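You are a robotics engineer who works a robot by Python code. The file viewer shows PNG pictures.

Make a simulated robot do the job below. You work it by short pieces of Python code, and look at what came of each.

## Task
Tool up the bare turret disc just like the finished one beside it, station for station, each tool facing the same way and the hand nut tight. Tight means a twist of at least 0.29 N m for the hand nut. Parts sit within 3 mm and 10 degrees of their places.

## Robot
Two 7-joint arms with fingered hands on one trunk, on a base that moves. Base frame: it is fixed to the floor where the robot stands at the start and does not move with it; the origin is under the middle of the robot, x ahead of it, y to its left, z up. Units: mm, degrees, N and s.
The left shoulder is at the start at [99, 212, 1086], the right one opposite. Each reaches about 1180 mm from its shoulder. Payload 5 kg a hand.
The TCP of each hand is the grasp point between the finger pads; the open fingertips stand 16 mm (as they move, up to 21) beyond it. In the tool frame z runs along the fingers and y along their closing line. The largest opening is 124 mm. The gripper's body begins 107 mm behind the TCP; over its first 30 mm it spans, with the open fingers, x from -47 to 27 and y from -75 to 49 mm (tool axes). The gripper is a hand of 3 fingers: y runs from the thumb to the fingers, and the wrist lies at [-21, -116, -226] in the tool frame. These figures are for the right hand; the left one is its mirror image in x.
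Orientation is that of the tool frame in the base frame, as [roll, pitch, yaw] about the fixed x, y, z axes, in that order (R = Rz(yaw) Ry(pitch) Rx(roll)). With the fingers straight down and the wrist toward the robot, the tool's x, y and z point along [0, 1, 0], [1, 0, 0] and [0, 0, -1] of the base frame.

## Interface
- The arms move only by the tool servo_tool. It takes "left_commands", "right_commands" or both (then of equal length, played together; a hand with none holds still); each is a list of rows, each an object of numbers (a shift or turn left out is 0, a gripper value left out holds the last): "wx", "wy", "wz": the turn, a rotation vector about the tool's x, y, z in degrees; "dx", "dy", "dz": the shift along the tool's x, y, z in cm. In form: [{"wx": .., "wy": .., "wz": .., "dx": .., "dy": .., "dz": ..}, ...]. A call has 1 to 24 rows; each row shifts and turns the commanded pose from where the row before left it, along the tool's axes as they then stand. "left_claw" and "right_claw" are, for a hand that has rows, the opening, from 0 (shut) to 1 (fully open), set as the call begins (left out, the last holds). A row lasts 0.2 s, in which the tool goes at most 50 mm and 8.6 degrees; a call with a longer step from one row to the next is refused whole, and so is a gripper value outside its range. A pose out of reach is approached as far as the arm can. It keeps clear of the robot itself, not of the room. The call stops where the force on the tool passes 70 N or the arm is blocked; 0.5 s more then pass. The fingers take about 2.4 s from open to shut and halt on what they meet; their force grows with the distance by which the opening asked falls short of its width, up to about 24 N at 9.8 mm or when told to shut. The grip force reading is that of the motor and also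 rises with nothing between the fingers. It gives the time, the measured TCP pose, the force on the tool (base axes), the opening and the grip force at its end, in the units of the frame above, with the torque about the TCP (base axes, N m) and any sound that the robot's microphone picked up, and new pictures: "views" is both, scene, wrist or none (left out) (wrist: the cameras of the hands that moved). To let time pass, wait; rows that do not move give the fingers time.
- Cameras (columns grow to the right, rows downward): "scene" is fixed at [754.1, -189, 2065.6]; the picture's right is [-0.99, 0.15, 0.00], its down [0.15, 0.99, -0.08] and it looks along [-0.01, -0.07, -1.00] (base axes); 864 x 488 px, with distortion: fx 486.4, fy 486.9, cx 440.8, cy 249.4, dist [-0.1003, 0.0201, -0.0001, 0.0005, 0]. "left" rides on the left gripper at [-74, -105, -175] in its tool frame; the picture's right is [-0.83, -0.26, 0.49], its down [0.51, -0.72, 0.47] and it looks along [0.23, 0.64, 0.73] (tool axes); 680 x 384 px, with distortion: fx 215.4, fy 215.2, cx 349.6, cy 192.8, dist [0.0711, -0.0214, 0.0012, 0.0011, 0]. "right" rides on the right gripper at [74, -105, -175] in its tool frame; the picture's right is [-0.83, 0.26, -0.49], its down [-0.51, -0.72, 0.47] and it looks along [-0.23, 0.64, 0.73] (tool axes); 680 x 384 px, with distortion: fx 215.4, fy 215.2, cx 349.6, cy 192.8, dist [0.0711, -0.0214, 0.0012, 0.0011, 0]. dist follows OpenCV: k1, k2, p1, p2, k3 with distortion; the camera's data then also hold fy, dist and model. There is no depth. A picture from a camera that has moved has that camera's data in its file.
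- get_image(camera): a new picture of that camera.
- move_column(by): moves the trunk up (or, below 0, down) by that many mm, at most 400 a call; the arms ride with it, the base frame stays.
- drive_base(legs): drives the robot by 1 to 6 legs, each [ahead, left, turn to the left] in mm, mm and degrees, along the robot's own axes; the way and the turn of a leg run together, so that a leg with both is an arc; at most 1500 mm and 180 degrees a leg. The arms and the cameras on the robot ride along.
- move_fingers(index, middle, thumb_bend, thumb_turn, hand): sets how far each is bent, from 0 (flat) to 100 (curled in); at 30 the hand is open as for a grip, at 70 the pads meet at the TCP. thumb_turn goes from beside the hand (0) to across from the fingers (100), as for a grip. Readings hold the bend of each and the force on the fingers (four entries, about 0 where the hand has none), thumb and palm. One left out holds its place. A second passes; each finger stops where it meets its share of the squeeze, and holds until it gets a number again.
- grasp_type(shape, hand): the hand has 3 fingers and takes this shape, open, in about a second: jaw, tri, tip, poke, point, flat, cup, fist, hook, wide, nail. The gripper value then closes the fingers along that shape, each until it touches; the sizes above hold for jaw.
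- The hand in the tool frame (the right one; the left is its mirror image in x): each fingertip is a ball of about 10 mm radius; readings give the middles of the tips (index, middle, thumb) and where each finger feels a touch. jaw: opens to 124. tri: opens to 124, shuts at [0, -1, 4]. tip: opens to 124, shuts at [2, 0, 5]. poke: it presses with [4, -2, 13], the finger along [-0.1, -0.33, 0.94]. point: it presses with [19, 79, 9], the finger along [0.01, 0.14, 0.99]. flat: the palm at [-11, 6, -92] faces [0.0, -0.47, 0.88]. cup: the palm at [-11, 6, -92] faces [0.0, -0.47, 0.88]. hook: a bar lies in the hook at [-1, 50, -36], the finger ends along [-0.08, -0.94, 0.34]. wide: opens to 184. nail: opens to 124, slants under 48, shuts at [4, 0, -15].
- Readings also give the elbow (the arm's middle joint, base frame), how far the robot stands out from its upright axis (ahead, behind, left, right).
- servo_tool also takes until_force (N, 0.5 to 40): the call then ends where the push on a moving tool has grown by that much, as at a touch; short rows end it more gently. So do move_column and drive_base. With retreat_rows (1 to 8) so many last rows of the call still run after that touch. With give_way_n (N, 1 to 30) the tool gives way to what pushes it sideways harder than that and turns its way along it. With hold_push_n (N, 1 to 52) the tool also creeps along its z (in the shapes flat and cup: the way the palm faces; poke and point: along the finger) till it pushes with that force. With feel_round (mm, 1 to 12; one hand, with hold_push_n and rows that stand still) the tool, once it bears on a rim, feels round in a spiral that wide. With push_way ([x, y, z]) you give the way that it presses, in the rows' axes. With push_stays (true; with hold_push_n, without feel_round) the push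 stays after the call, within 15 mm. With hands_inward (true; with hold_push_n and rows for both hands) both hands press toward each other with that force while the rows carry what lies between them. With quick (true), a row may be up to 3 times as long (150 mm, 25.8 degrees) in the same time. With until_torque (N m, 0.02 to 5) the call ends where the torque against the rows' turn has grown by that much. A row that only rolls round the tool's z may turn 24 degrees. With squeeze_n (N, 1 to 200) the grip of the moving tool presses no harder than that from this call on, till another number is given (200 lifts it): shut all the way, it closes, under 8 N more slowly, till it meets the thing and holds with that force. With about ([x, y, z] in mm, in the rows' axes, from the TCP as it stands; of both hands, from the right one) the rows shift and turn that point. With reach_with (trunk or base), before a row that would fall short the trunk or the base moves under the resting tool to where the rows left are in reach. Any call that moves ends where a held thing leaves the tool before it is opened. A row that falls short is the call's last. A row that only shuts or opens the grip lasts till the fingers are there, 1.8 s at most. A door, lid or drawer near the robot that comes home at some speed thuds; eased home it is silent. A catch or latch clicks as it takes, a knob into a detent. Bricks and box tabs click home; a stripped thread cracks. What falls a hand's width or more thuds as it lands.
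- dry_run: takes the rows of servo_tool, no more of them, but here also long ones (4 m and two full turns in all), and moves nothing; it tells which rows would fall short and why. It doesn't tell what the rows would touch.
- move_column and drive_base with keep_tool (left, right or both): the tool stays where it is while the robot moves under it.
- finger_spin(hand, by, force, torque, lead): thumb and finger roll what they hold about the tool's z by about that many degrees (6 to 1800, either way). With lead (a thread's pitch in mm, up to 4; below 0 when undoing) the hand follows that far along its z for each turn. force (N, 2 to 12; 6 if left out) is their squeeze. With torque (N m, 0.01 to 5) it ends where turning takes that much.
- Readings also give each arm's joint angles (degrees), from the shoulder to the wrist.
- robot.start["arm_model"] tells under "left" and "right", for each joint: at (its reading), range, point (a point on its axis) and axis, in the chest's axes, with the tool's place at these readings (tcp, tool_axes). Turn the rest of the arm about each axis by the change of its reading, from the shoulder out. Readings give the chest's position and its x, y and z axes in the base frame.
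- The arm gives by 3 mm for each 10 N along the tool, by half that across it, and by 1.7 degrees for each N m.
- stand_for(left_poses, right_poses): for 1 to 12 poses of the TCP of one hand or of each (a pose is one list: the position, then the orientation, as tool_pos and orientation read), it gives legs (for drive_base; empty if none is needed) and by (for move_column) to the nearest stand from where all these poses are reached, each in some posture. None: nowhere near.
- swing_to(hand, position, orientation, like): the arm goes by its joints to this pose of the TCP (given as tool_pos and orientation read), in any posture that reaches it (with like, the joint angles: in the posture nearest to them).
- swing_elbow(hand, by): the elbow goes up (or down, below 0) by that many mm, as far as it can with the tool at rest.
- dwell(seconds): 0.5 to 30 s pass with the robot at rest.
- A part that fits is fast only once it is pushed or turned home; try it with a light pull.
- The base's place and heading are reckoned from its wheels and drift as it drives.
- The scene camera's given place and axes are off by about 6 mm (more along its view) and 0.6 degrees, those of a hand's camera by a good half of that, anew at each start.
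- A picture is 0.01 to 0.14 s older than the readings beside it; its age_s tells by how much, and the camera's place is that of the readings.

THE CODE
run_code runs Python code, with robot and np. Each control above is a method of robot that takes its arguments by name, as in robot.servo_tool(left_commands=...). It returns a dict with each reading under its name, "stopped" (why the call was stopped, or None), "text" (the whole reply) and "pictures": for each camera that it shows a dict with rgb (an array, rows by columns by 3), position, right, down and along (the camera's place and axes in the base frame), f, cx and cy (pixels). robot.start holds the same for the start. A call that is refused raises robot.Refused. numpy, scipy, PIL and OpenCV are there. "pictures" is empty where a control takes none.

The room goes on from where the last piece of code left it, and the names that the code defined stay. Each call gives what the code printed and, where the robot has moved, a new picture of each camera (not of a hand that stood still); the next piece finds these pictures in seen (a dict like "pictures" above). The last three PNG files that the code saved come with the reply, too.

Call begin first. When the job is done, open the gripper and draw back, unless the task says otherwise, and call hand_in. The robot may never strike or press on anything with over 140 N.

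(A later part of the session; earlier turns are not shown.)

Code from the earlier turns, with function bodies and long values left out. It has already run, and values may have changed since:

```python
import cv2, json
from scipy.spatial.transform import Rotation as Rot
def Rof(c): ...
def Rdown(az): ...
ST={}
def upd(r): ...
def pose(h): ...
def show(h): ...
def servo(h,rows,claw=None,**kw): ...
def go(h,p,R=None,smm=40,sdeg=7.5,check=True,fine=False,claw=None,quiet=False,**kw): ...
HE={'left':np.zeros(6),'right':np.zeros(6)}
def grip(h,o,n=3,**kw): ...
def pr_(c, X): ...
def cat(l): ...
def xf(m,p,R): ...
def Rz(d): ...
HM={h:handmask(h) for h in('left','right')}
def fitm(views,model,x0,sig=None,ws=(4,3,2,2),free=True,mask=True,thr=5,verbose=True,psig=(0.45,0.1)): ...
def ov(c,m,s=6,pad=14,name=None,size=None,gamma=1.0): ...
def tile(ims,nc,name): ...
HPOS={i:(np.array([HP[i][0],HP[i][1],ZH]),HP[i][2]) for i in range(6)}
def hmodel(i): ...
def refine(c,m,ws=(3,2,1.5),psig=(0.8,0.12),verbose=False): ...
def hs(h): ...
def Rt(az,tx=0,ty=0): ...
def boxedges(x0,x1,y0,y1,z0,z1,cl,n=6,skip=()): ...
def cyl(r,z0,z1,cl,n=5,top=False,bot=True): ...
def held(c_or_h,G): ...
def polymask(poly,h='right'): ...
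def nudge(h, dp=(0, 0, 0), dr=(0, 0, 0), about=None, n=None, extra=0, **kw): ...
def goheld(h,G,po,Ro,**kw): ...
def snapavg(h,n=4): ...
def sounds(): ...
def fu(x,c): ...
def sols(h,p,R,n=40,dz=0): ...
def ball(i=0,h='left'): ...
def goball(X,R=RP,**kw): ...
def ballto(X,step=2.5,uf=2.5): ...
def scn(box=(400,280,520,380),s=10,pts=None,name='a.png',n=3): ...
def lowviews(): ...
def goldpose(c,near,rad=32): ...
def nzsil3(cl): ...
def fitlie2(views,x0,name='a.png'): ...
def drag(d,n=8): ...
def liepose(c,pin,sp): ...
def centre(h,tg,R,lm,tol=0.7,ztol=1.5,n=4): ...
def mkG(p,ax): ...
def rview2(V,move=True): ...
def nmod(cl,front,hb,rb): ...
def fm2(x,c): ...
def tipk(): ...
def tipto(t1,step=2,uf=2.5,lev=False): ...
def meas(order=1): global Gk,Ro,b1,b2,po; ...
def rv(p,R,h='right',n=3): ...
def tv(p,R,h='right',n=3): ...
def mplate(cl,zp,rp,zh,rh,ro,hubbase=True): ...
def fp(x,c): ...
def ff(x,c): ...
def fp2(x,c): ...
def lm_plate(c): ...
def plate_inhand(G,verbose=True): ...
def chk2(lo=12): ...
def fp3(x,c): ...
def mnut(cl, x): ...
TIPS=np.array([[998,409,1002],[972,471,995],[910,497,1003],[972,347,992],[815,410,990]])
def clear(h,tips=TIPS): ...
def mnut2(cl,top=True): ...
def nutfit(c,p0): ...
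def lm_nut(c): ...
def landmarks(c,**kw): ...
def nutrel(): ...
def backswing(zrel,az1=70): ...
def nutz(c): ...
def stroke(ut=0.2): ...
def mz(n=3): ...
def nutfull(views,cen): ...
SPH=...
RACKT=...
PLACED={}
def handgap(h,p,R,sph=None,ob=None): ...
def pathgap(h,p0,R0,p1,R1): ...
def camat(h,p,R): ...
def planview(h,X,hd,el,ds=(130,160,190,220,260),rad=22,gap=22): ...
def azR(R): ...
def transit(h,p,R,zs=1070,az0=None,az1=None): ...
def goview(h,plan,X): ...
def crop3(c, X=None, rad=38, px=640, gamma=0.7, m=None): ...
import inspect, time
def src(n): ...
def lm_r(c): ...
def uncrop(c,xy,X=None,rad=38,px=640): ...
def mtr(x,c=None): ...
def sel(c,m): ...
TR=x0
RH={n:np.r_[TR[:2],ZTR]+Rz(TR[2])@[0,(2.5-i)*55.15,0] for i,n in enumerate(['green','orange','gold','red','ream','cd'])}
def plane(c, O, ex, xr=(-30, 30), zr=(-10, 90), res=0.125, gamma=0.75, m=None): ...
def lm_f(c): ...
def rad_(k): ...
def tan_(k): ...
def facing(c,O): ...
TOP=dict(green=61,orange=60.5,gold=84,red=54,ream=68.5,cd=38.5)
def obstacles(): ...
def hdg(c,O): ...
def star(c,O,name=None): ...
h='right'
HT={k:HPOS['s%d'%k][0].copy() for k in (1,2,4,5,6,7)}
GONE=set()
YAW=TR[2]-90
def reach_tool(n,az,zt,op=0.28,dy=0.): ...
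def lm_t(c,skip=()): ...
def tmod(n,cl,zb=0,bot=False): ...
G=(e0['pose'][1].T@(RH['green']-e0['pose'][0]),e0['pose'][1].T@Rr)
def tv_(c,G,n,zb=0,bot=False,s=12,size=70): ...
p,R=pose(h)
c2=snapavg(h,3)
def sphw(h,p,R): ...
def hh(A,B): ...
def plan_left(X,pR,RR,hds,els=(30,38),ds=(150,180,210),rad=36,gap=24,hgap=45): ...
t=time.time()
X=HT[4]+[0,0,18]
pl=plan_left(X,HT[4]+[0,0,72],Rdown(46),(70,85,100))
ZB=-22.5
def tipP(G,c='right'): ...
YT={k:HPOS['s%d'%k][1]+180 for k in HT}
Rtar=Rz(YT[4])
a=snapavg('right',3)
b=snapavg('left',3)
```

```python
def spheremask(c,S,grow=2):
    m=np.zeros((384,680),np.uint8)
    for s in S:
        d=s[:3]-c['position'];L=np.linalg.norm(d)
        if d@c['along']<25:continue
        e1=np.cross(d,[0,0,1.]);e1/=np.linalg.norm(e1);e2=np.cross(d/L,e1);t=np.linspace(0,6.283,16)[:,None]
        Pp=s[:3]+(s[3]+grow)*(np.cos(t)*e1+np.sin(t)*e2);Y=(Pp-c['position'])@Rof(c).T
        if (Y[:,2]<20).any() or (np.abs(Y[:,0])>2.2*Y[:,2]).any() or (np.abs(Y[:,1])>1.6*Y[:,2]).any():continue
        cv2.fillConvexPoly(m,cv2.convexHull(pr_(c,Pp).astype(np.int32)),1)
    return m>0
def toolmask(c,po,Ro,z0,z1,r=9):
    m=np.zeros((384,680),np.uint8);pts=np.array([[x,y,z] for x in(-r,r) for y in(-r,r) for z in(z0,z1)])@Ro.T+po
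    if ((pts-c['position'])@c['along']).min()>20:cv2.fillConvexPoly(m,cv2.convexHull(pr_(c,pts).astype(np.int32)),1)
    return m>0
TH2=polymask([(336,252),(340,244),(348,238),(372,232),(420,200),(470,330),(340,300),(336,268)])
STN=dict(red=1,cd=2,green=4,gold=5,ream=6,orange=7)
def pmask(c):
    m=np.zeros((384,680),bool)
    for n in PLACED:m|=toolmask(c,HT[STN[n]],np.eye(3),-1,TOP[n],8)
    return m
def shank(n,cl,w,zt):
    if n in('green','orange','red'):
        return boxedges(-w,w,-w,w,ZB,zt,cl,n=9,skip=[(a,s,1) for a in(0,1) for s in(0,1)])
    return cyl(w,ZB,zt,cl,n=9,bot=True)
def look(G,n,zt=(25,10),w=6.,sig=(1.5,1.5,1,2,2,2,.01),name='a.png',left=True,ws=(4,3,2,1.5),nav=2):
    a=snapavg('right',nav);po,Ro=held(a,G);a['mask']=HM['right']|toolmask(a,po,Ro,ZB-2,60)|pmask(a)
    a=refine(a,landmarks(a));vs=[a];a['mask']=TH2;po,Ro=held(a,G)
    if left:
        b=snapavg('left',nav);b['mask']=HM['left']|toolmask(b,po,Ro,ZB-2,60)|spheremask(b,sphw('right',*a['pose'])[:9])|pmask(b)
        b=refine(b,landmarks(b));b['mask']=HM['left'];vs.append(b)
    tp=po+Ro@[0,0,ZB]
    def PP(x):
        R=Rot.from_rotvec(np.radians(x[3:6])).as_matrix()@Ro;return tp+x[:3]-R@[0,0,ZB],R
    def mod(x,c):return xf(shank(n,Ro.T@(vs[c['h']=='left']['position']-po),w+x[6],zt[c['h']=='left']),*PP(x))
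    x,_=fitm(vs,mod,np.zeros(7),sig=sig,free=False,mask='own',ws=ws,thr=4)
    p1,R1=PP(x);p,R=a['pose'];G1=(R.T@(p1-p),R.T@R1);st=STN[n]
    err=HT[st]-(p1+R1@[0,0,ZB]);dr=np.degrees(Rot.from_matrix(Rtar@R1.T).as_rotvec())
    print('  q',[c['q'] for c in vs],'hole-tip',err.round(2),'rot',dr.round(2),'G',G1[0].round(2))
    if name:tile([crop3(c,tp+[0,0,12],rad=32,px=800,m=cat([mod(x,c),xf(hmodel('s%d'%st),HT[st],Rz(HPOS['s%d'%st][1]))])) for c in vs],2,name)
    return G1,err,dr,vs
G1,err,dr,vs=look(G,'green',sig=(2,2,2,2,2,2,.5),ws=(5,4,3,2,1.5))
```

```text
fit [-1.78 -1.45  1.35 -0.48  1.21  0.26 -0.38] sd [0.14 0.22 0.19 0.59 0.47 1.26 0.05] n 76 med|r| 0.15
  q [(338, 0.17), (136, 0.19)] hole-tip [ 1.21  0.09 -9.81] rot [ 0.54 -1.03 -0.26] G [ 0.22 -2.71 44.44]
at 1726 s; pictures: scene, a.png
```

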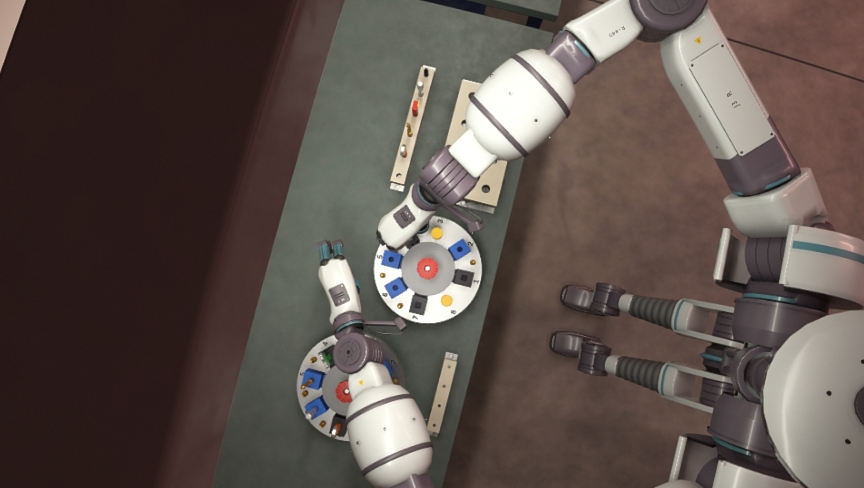

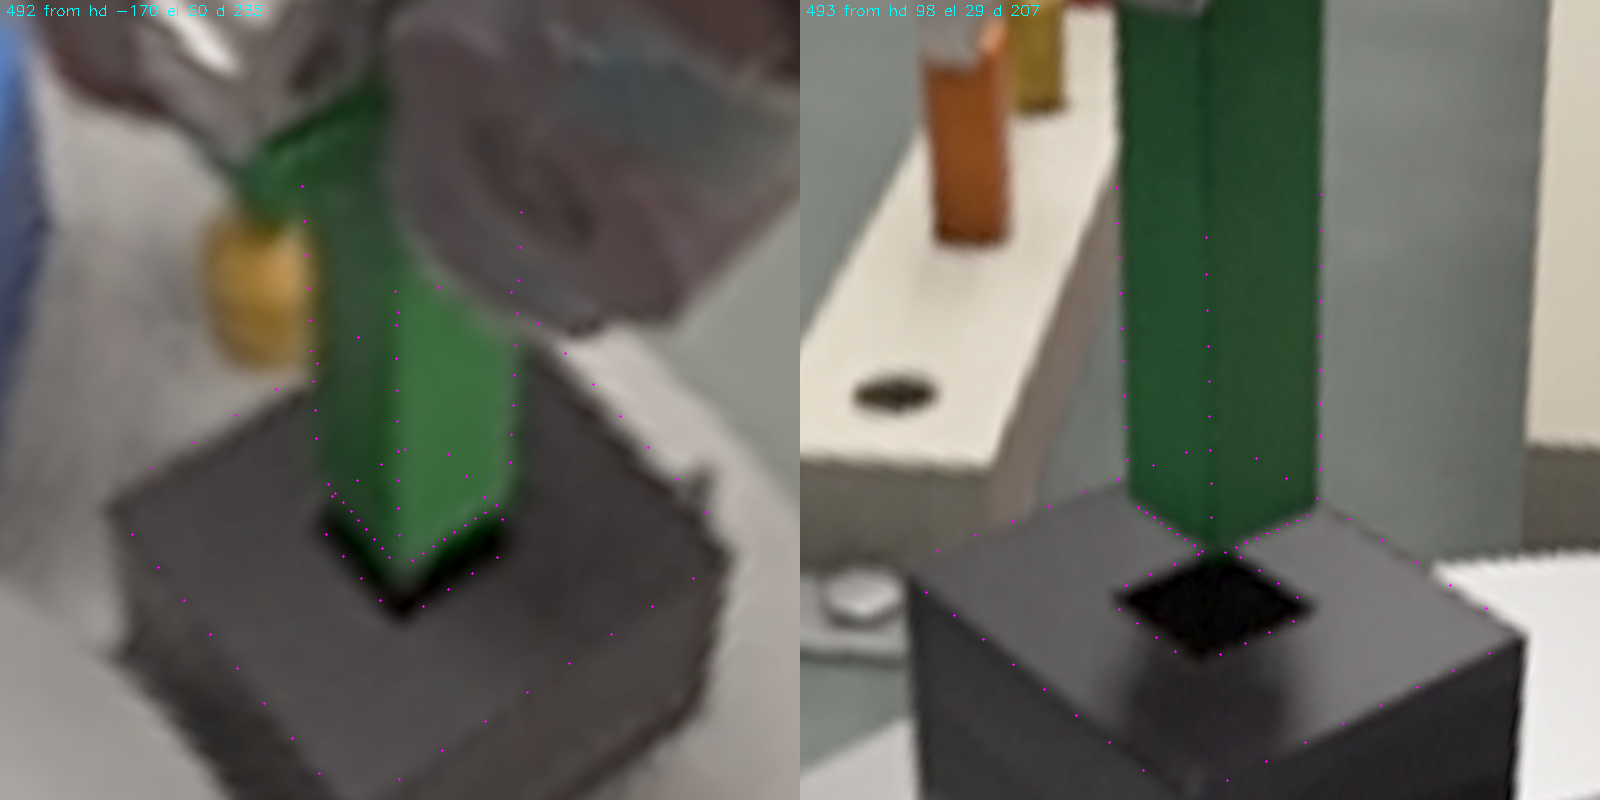

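```python
ZB=-21.5
G=(G1[0]+G1[1]@[0,0,-1.0],G1[1])
def corr(G,err,dr,gap,g=.85,gr=.8):
    nudge('right',np.r_[err[:2]*g,(err[2]+gap)],dr*gr,about=tipP(G),n=max(1,int(abs(err[2]+gap)/3)+1),extra=1,until_force=3)
    if ST['stopped']:show('right')
corr(G,err,dr,3.5)
G1,err,dr,vs=look(G,'green',w=5.65,sig=(1,1,.7,1,1,1,.2))
```

```text
Traceback (most recent call last):
  File "code216", line 8, in <module>
    G1,err,dr,vs=look(G,'green',w=5.65,sig=(1,1,.7,1,1,1,.2))
                 ~~~~^^^^^^^^^^^^^^^^^^^^^^^^^^^^^^^^^^^^^^^^
  File "code215", line 27, in look
    a=snapavg('right',nav);po,Ro=held(a,G);a['mask']=HM['right']|toolmask(a,po,Ro,ZB-2,60)|pmask(a)
  File "code64", line 3, in snapavg
    c=snap(h);acc=c['rgb'].astype(float)
  File "code34", line 16, in snap
    c=corr(c);LOG[c['id']]=c;return c
TypeError: corr() missing 3 required positional arguments: 'err', 'dr', and 'gap'
at 1728 s; pictures: scene, right
```

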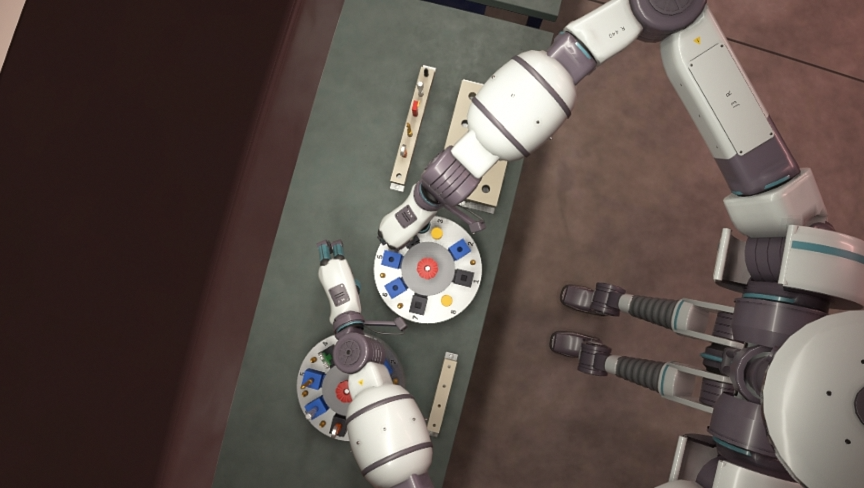

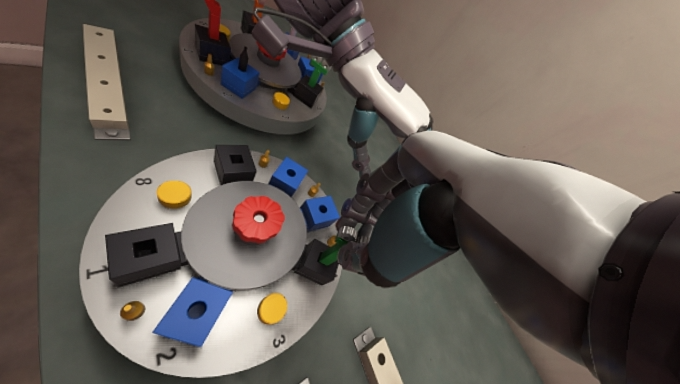

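```python
import linecache,re
fixup=corr
for k in sorted([k for k in linecache.cache if k.startswith('code')],key=lambda s:int(re.sub(r'\D','',s) or 0)):
    L=linecache.cache[k][2]
    for i,l in enumerate(L):
        if l.startswith('def corr('):
            j=i+1
            while j<len(L) and L[j].startswith(' '):j+=1
            print(k);print(''.join(L[i:j]))
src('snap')
```

```text
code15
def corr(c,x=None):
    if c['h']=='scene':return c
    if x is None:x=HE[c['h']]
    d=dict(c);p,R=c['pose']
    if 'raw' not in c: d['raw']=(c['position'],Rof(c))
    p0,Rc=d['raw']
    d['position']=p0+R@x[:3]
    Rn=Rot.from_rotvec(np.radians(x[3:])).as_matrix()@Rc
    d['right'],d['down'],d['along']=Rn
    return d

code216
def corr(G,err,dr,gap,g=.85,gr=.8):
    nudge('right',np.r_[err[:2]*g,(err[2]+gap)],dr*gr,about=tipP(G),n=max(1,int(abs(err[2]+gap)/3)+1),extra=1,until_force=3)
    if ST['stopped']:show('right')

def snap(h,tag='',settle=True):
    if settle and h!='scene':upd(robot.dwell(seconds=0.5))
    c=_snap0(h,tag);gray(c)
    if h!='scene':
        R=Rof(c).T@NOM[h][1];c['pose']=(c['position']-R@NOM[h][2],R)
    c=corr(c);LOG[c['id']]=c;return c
at 1728 s; pictures: none, as the robot has not moved
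```

```python
def corr(c,x=None):
    if c['h']=='scene':return c
    if x is None:x=HE[c['h']]
    d=dict(c);p,R=c['pose']
    if 'raw' not in c: d['raw']=(c['position'],Rof(c))
    p0,Rc=d['raw']
    d['position']=p0+R@x[:3]
    Rn=Rot.from_rotvec(np.radians(x[3:])).as_matrix()@Rc
    d['right'],d['down'],d['along']=Rn
    return d
G1,err,dr,vs=look(G,'green',w=5.65,sig=(1,1,.7,1,1,1,.2))
```

```text
fit [-0.1  -0.18 -0.16 -0.12 -0.08 -0.06 -0.04] sd [0.12 0.19 0.18 0.52 0.4  0.85 0.05] n 76 med|r| 0.1
  q [(330, 0.18), (127, 0.18)] hole-tip [ 0.83  1.48 -3.18] rot [ 0.38 -0.12  0.12] G [ 0.24 -2.92 45.59]
at 1729 s; pictures: scene, a.png
```

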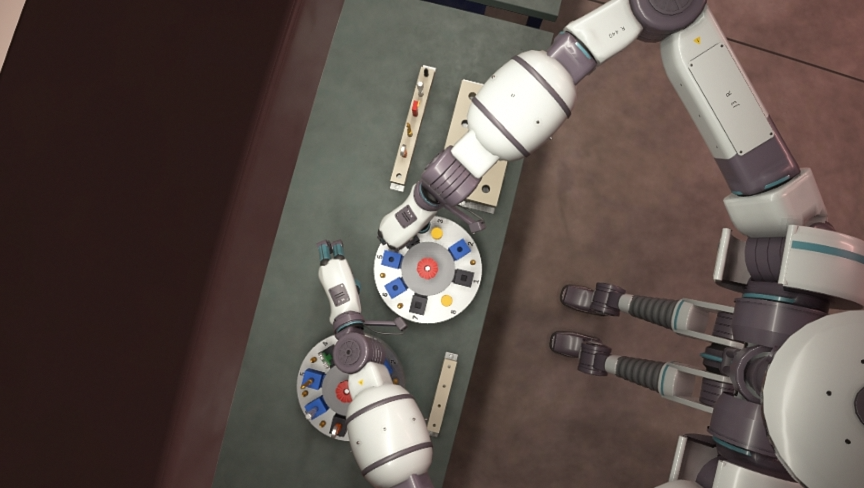

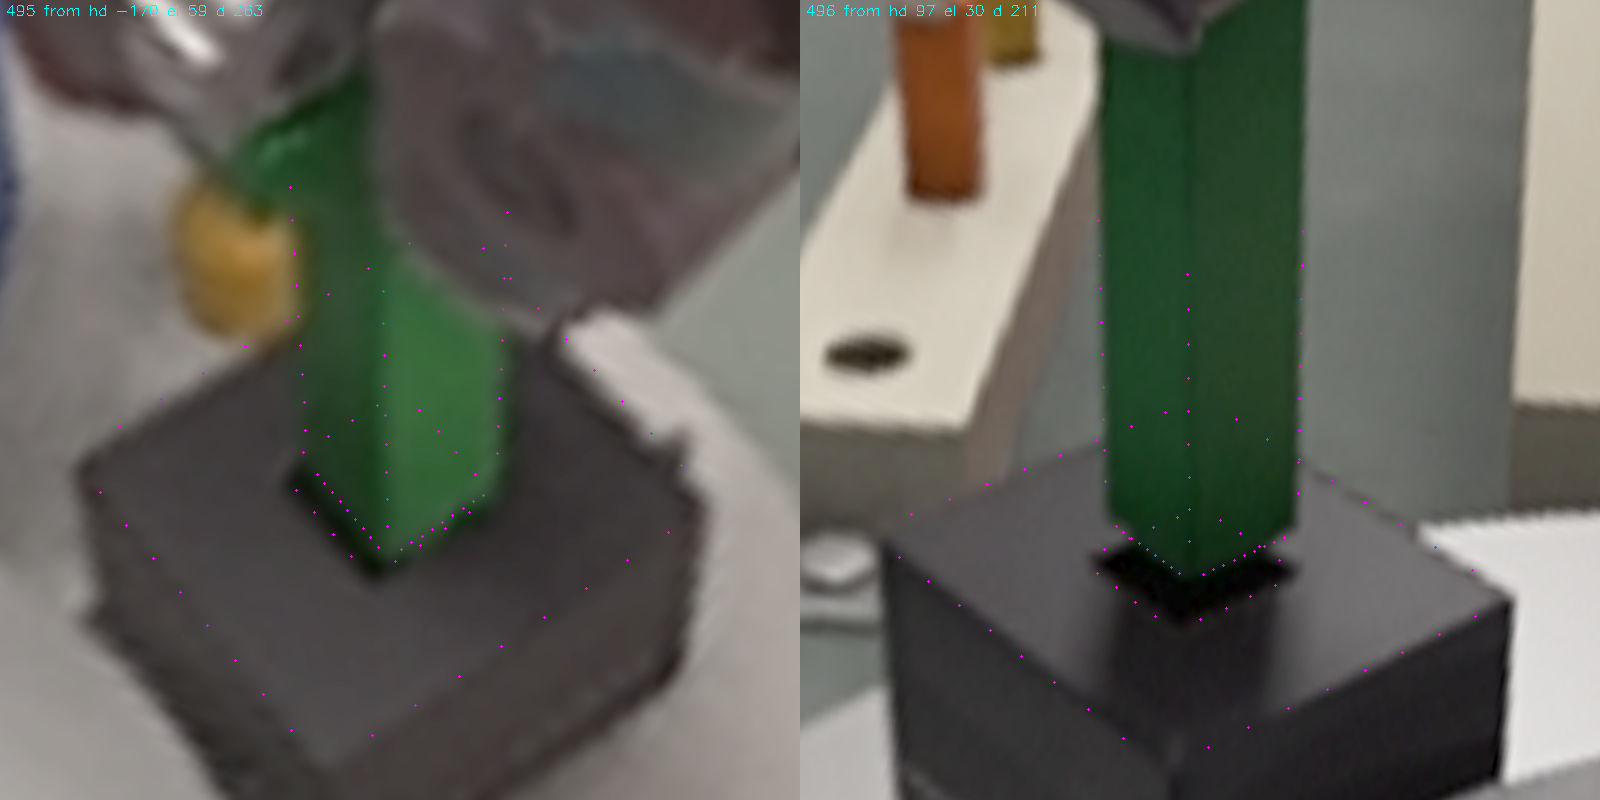

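```python
G=G1
def settle(G,n,err,dr,w=5.65,gap=2.5,tol=.5,tries=5,**kw):
    for i in range(tries):
        if np.linalg.norm(err[:2])<tol and np.abs(dr[:2]).max()<1.0 and abs(dr[2])<1.5 and abs(err[2]+gap)<1.5:break
        fixup(G,err,dr,gap,g=.8,gr=.7 if np.abs(dr).max()>.7 else 0)
        G,err,dr,vs=look(G,n,w=w,sig=(.6,.6,.4,.7,.7,.7,.01),ws=(3,2,1.5),**kw)
    return G,err,dr
def depth(G,n):return HT[STN[n]][2]-tipP(G)[2]
G,err,dr=settle(G,'green',err,dr)
r=servo(h,[{'dz':0.1}]*12,until_force=4);show(h);print('depth',depth(G,'green'))
```

```text
fit [-0.01 -0.07 -0.05  0.01 -0.09 -0.15 -0.  ] sd [0.12 0.18 0.16 0.46 0.39 0.63 0.01] n 66 med|r| 0.12
  q [(335, 0.16), (129, 0.17)] hole-tip [ 0.03  0.33 -2.82] rot [ 0.38 -0.03  0.26] G [ 0.22 -3.   45.64]
right p=[868.   28.1 993.1] az=45.9 z=[ 0.03  0.   -1.  ] F=[-2.   0.2 -1.7] M=[-0.01  0.02 -0.01] open=5.9 gf=15.8 elbow=[ 544. -407. 1360.] q=[128, 47, -118, 107, 81, -34, 21] t=1733.3 stop=None
depth 8.570280901634987
at 1733 s; pictures: scene, right, a.png
```

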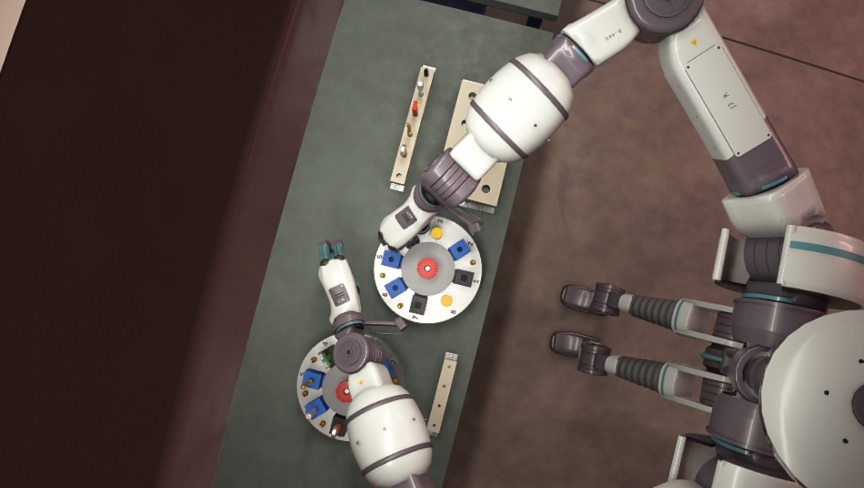

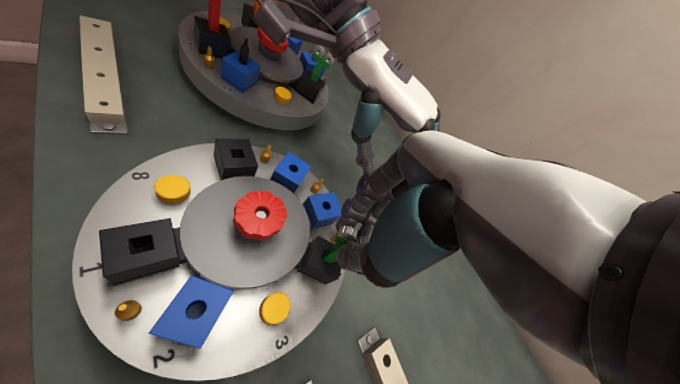

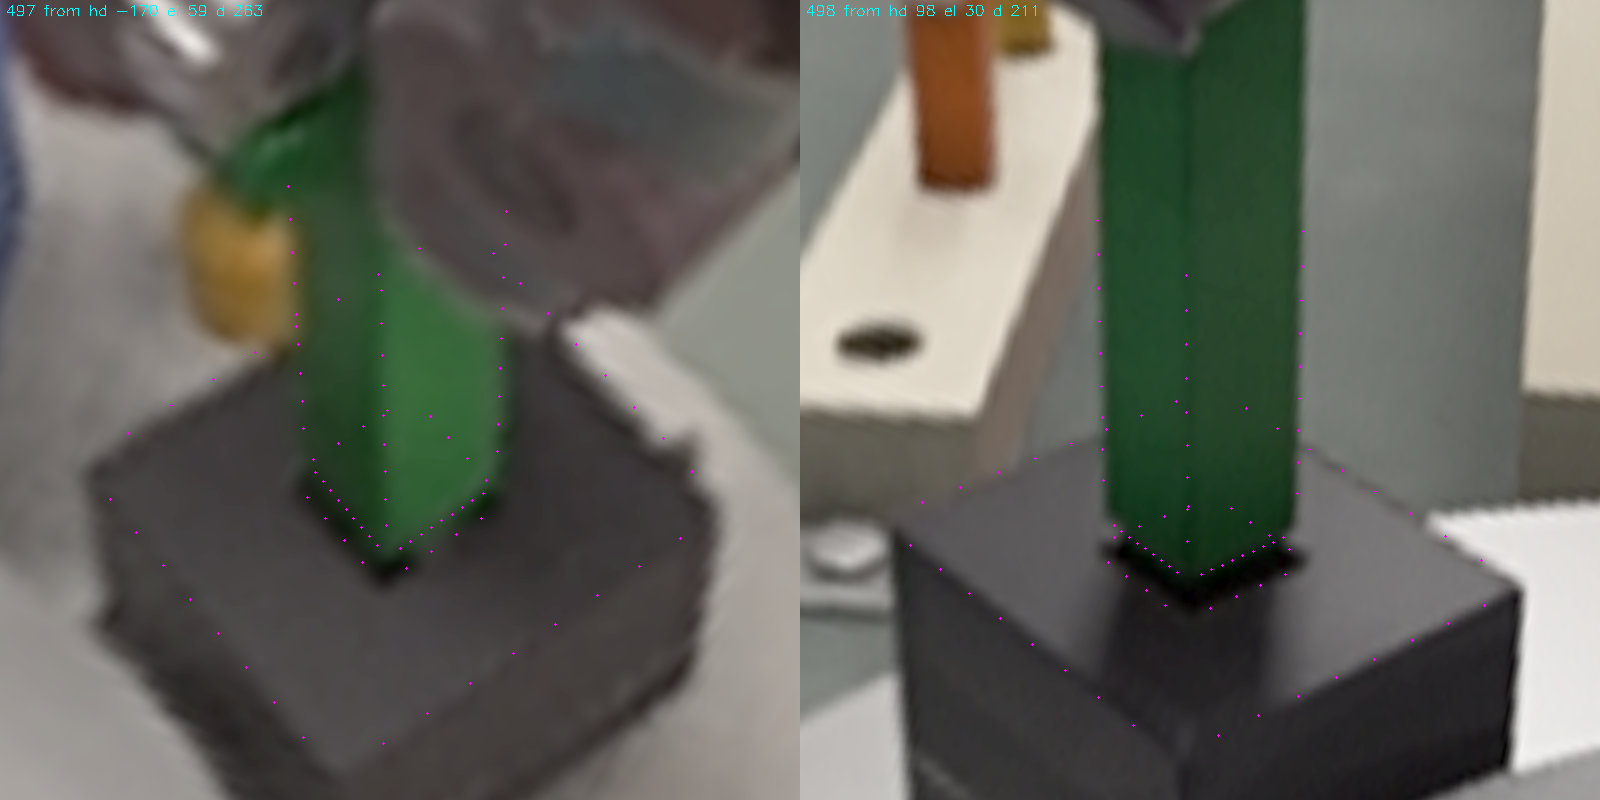

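```python
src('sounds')
r=nudge(h,(-0.4,0,-19),n=16,until_force=5);show(h);print('depth',depth(G,'green'));sounds()
def sidev(n,c=None,name='a.png',off=None):
    st=STN[n];c=c or snapavg('left',3);c['mask']=HM['left']|toolmask(c,HT[st],np.eye(3),0,80)|spheremask(c,sphw('right',*pose('right'))[:9])|pmask(c)
    e=refine(c,landmarks(c));print(e['q']);return e
e=sidev('green');tile([plane(e,HT[4],facing(e,HT[4]),res=.1,zr=(-10,70))],1,'a.png')
```

```text
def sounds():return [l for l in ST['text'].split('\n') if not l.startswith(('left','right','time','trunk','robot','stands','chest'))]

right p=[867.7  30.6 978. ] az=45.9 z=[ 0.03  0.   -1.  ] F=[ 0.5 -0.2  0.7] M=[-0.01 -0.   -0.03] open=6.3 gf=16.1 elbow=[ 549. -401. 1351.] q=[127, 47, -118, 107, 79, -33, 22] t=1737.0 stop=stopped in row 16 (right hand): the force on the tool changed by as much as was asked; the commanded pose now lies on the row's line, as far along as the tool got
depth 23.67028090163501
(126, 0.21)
at 1738 s; pictures: scene, right, a.png
```

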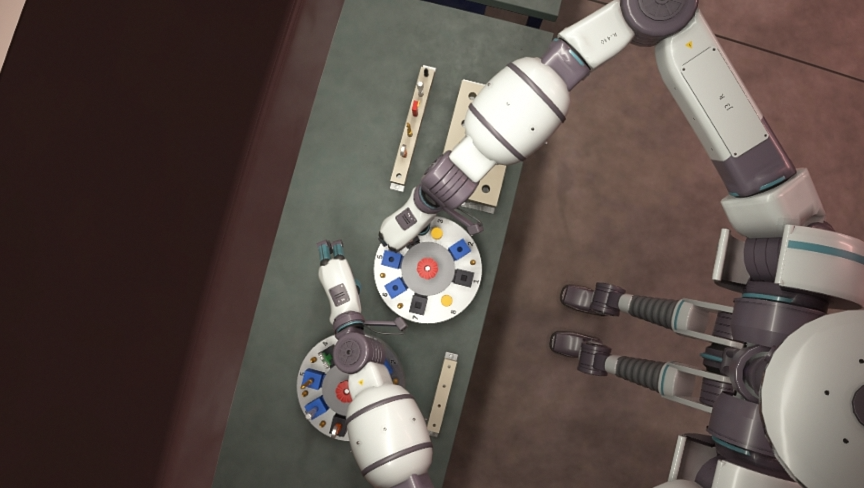

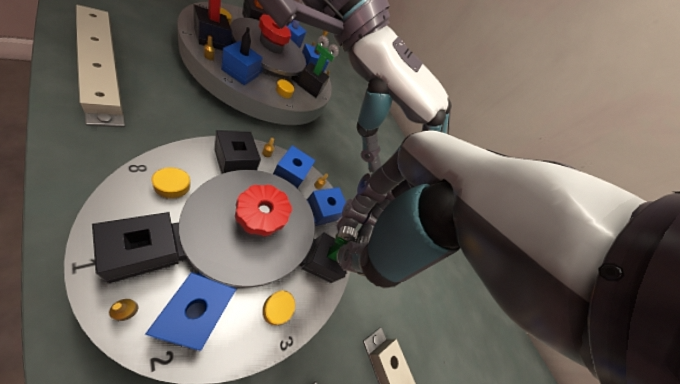

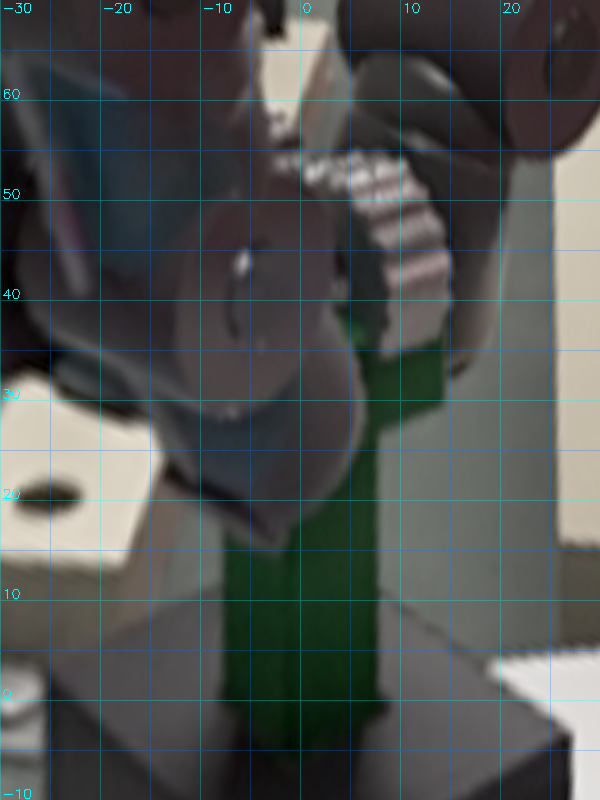

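```python
r=servo(h,[{}]*5,hold_push_n=8);show(h);print('depth',depth(G,'green'),sounds())
def leave(n,op=.25):
    st=STN[n];grip('right',op,n=4);print(sounds())
    p,R=pose('right');dz=HT[st][2]+TOP[n]+25-p[2]
    r=nudge('right',(0,0,dz),n=int(dz/5)+1,until_force=4)
    if r['stopped']:show('right');raise RuntimeError('caught on lifting')
    PLACED[n]=(HT[st][0],HT[st][1],dict(green=21,orange=16,red=21).get(n,8),HT[st][2]+TOP[n]-2)
    p,R=pose('right');go('right',p+[0,0,25],R,smm=15,quiet=True)
leave('green')
e=sidev('green');tile([plane(e,HT[4]+Rz(YT[4])@[0,6,0],Rz(YT[4])@[1,0,0],res=.1,zr=(-10,70)),crop3(e,HT[4]+[0,0,25],rad=45,px=800)],2,'a.png')
```

```text
right p=[867.8  30.9 977.6] az=46.0 z=[ 0.03  0.01 -1.  ] F=[ 0.4 -0.8  6.4] M=[-0.03  0.01 -0.02] open=6.1 gf=15.5 elbow=[ 548. -401. 1350.] q=[127, 47, -118, 107, 79, -33, 22] t=1738.7 stop=None
depth 24.07125191334478 []
[]
(129, 0.22)
at 1745 s; pictures: scene, right, a.png
```

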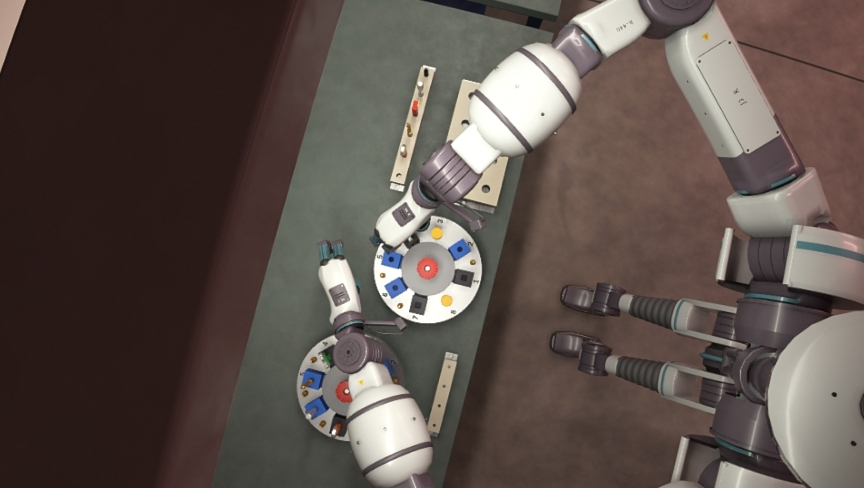

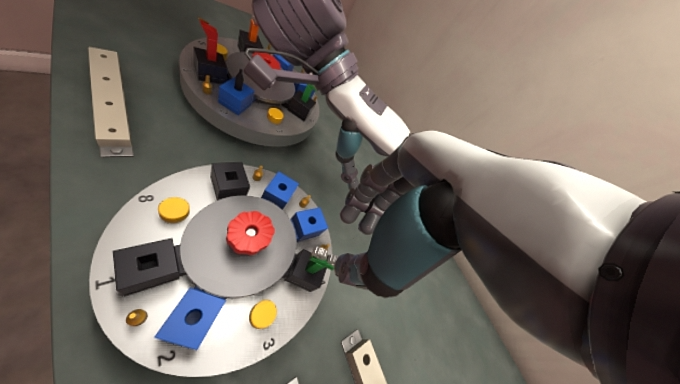

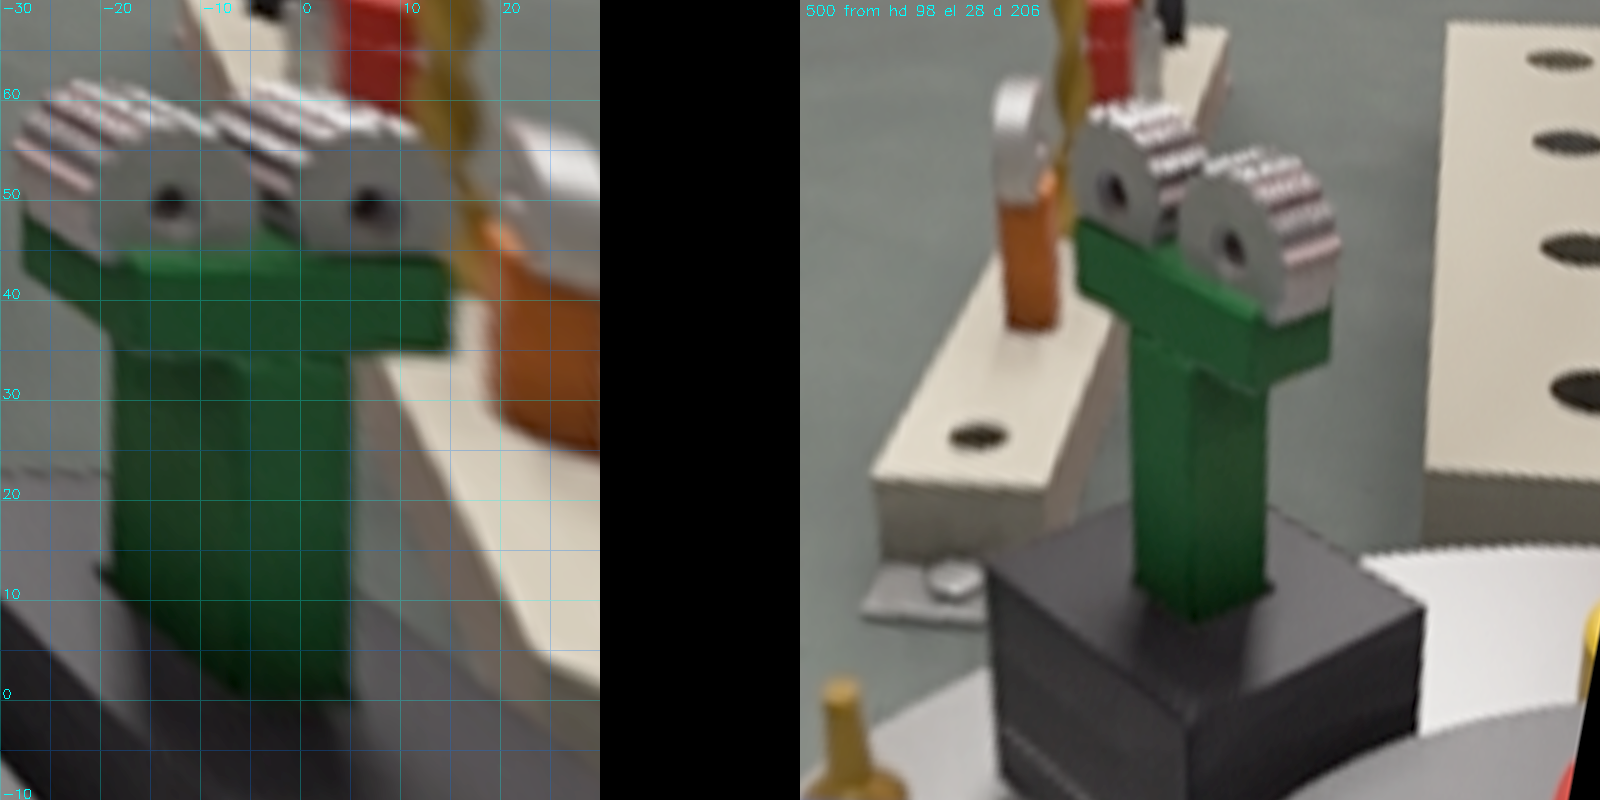

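```python
e=reach_tool('orange',TR[2],29,dy=0.5)
def close_tool(n,sq,yaw=None,dy=None):
    h='right';grip(h,0.0,n=5,squeeze_n=sq);show(h);hs(h)
    c=snapavg(h,3);e0=refine(c,lm_t(c),verbose=True)
    G=(e0['pose'][1].T@(RH[n]-e0['pose'][0]),e0['pose'][1].T@Rz(YAW));print('G',G[0].round(2))
    return G,e0
G,e0=close_tool('orange',12)
tile([tv_(e,(e['pose'][1].T@(RH['orange']-e['pose'][0]),G[1]),'orange'),tv_(e0,G,'orange')],2,'a.png')
```

```text
err [-0.66  0.67 -0.88] (109, 0.12)
  err [-0.48  0.25 -0.98] (84, 0.09)
  err [0.38 0.41 0.15] (85, 0.12)
right p=[ 934.6 -174.7  894.6] az=0.6 z=[ 0.  0. -1.] F=[0.9 0.2 0. ] M=[ 0.02 -0.02  0.  ] open=33.5 gf=0.1 elbow=[ 506. -453. 1304.] q=[121, 55, -121, 99, 53, -43, 67] t=1754.7 stop=None
right p=[ 934.2 -174.6  894.7] az=0.6 z=[ 0.  0. -1.] F=[-1.2  1.   1. ] M=[ 0.03  0.03 -0.03] open=3.7 gf=8.5 elbow=[ 506. -453. 1304.] q=[121, 55, -121, 99, 53, -43, 67] t=1756.8 stop=None
  fingers [5.8, 1.3, 0.0, 0.0, 6.4, 0.1] [[13.2, 10.6, 5.3], [-12.2, 8.6, 2.8], [-0.7, -12.9, 3.0]] [[9.0, 6.1, 5.5], [-3.6, 8.4, 2.7], [-0.8, -5.3, 3.5]] | []
refine d [0.11 0.42 0.63 0.04 0.05 0.04] sd [0.12 0.14 0.2  0.07 0.1  0.04] (85, 0.12)
G [-0.36  0.98 28.97]
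at 1757 s; pictures: scene, right, a.png
```

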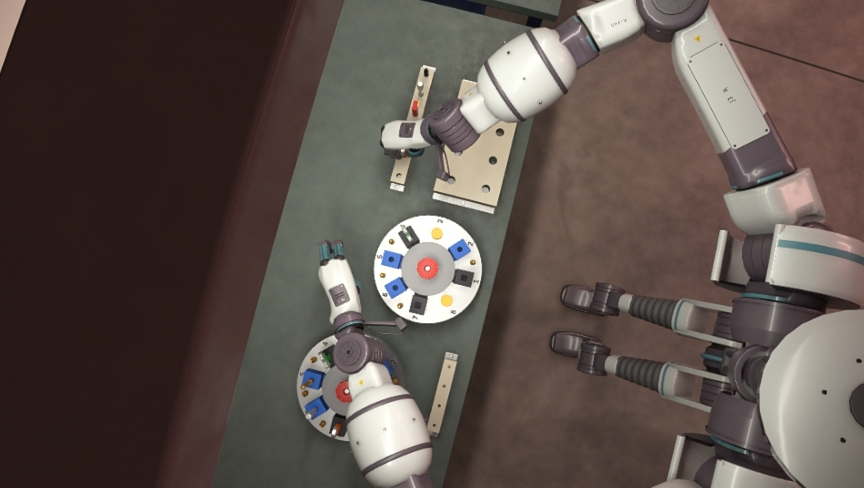

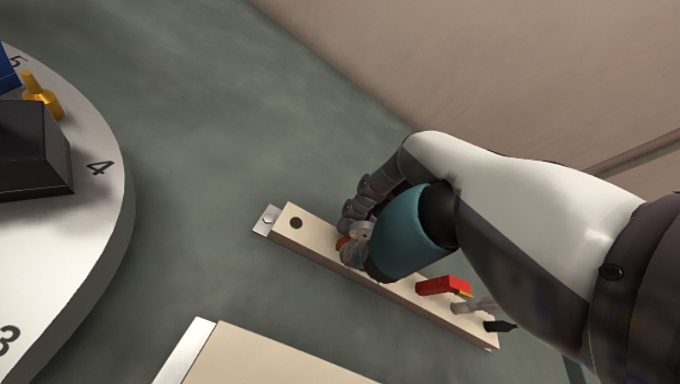

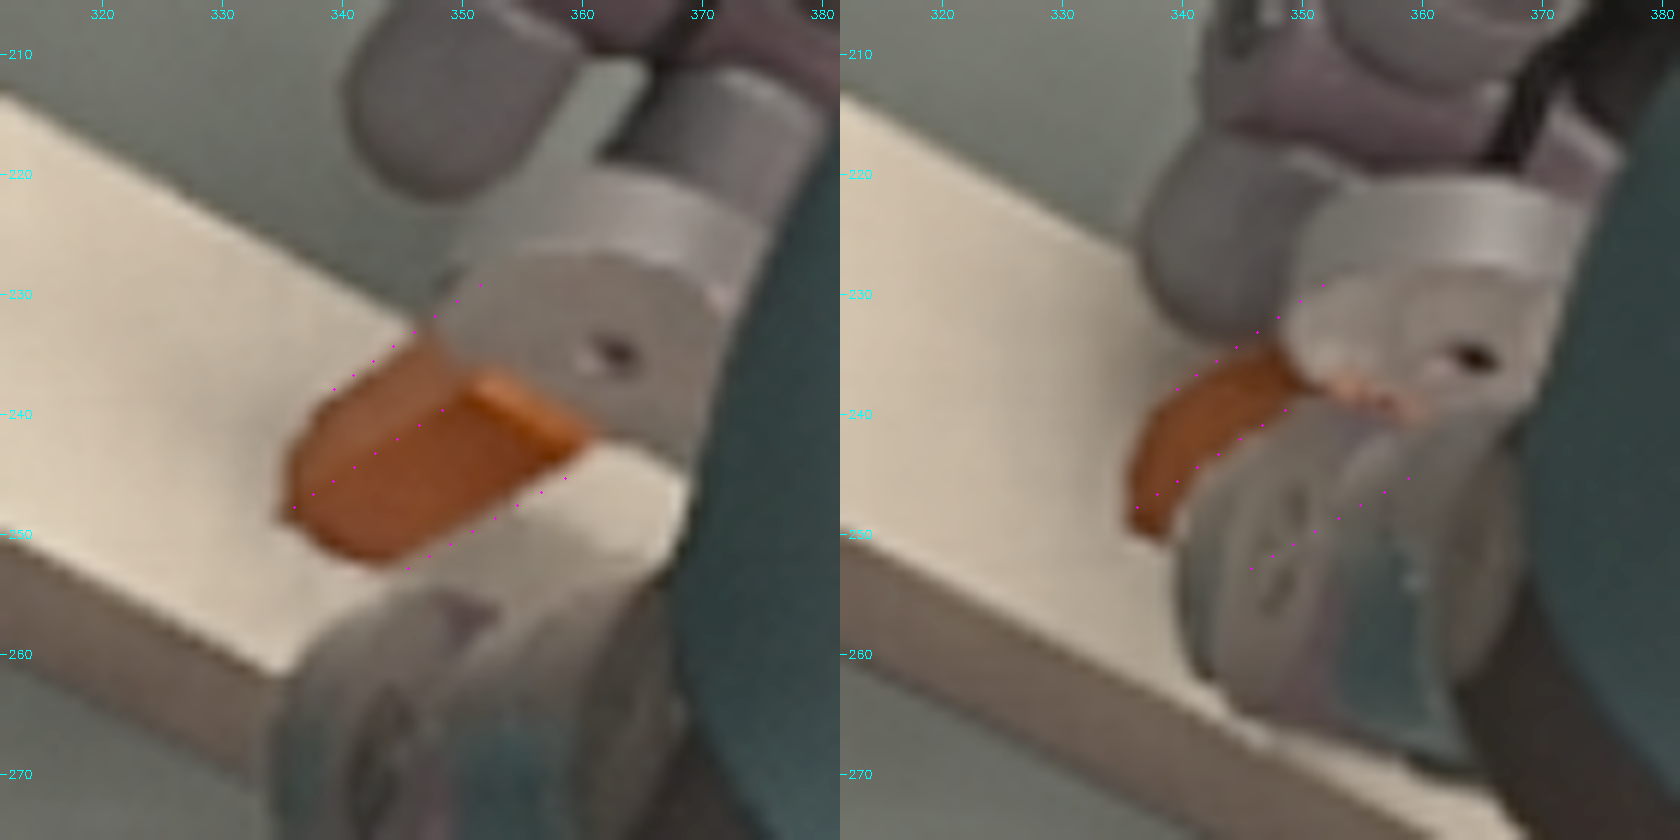

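```python
upd(robot.dwell(seconds=1));show(h);hs(h)
def balls(c,r=10):
    p,R=c['pose'];l=[]
    for t in np.array(ST[c['h']+'_fingertips']):
        Xc=p+R@t;d=Xc-c['position'];d/=np.linalg.norm(d);e1=np.cross(d,[0,0,1.]);e1/=np.linalg.norm(e1);e2=np.cross(d,e1);a=np.linspace(0,6.283,30)[:,None]
        l.append(Xc+r*(np.cos(a)*e1+np.sin(a)*e2))
    return np.vstack(l)
c=snapavg(h,3);i1=ov(c,balls(c,9),12,size=70,gamma=.7)
grip(h,.2,n=3);c=snapavg(h,3);hs(h);i2=ov(c,balls(c,9),12,size=70,gamma=.7)
tile([i1,i2],2,'a.png')
```

```text
right p=[ 934.4 -174.5  894.6] az=0.6 z=[ 0.  0. -1.] F=[-1.4  1.1  0.3] M=[ 0.03 -0.03  0.01] open=4.3 gf=9.3 elbow=[ 506. -453. 1304.] q=[121, 55, -121, 99, 53, -43, 67] t=1758.3 stop=None
  fingers [8.0, 1.9, 0.1, 0.0, 7.6, 0.1] [[11.9, 10.7, 4.5], [-12.2, 8.6, 2.8], [-0.7, -12.9, 3.0]] [[6.2, 6.7, 5.2], [-5.3, 8.0, 3.2], [-0.5, -5.1, 4.0]] | []
  fingers [0.1, 0.0, 0.0, 0.0, 0.0, 0.0] [[12.3, 20.9, 5.4], [-12.9, 21.9, 4.7], [-0.1, -22.9, 3.6]] [[7.0, 6.1, 5.5], [-5.0, 8.5, 3.3], [0.2, -5.2, 2.5]] | []
at 1761 s; pictures: scene, right, a.png
```

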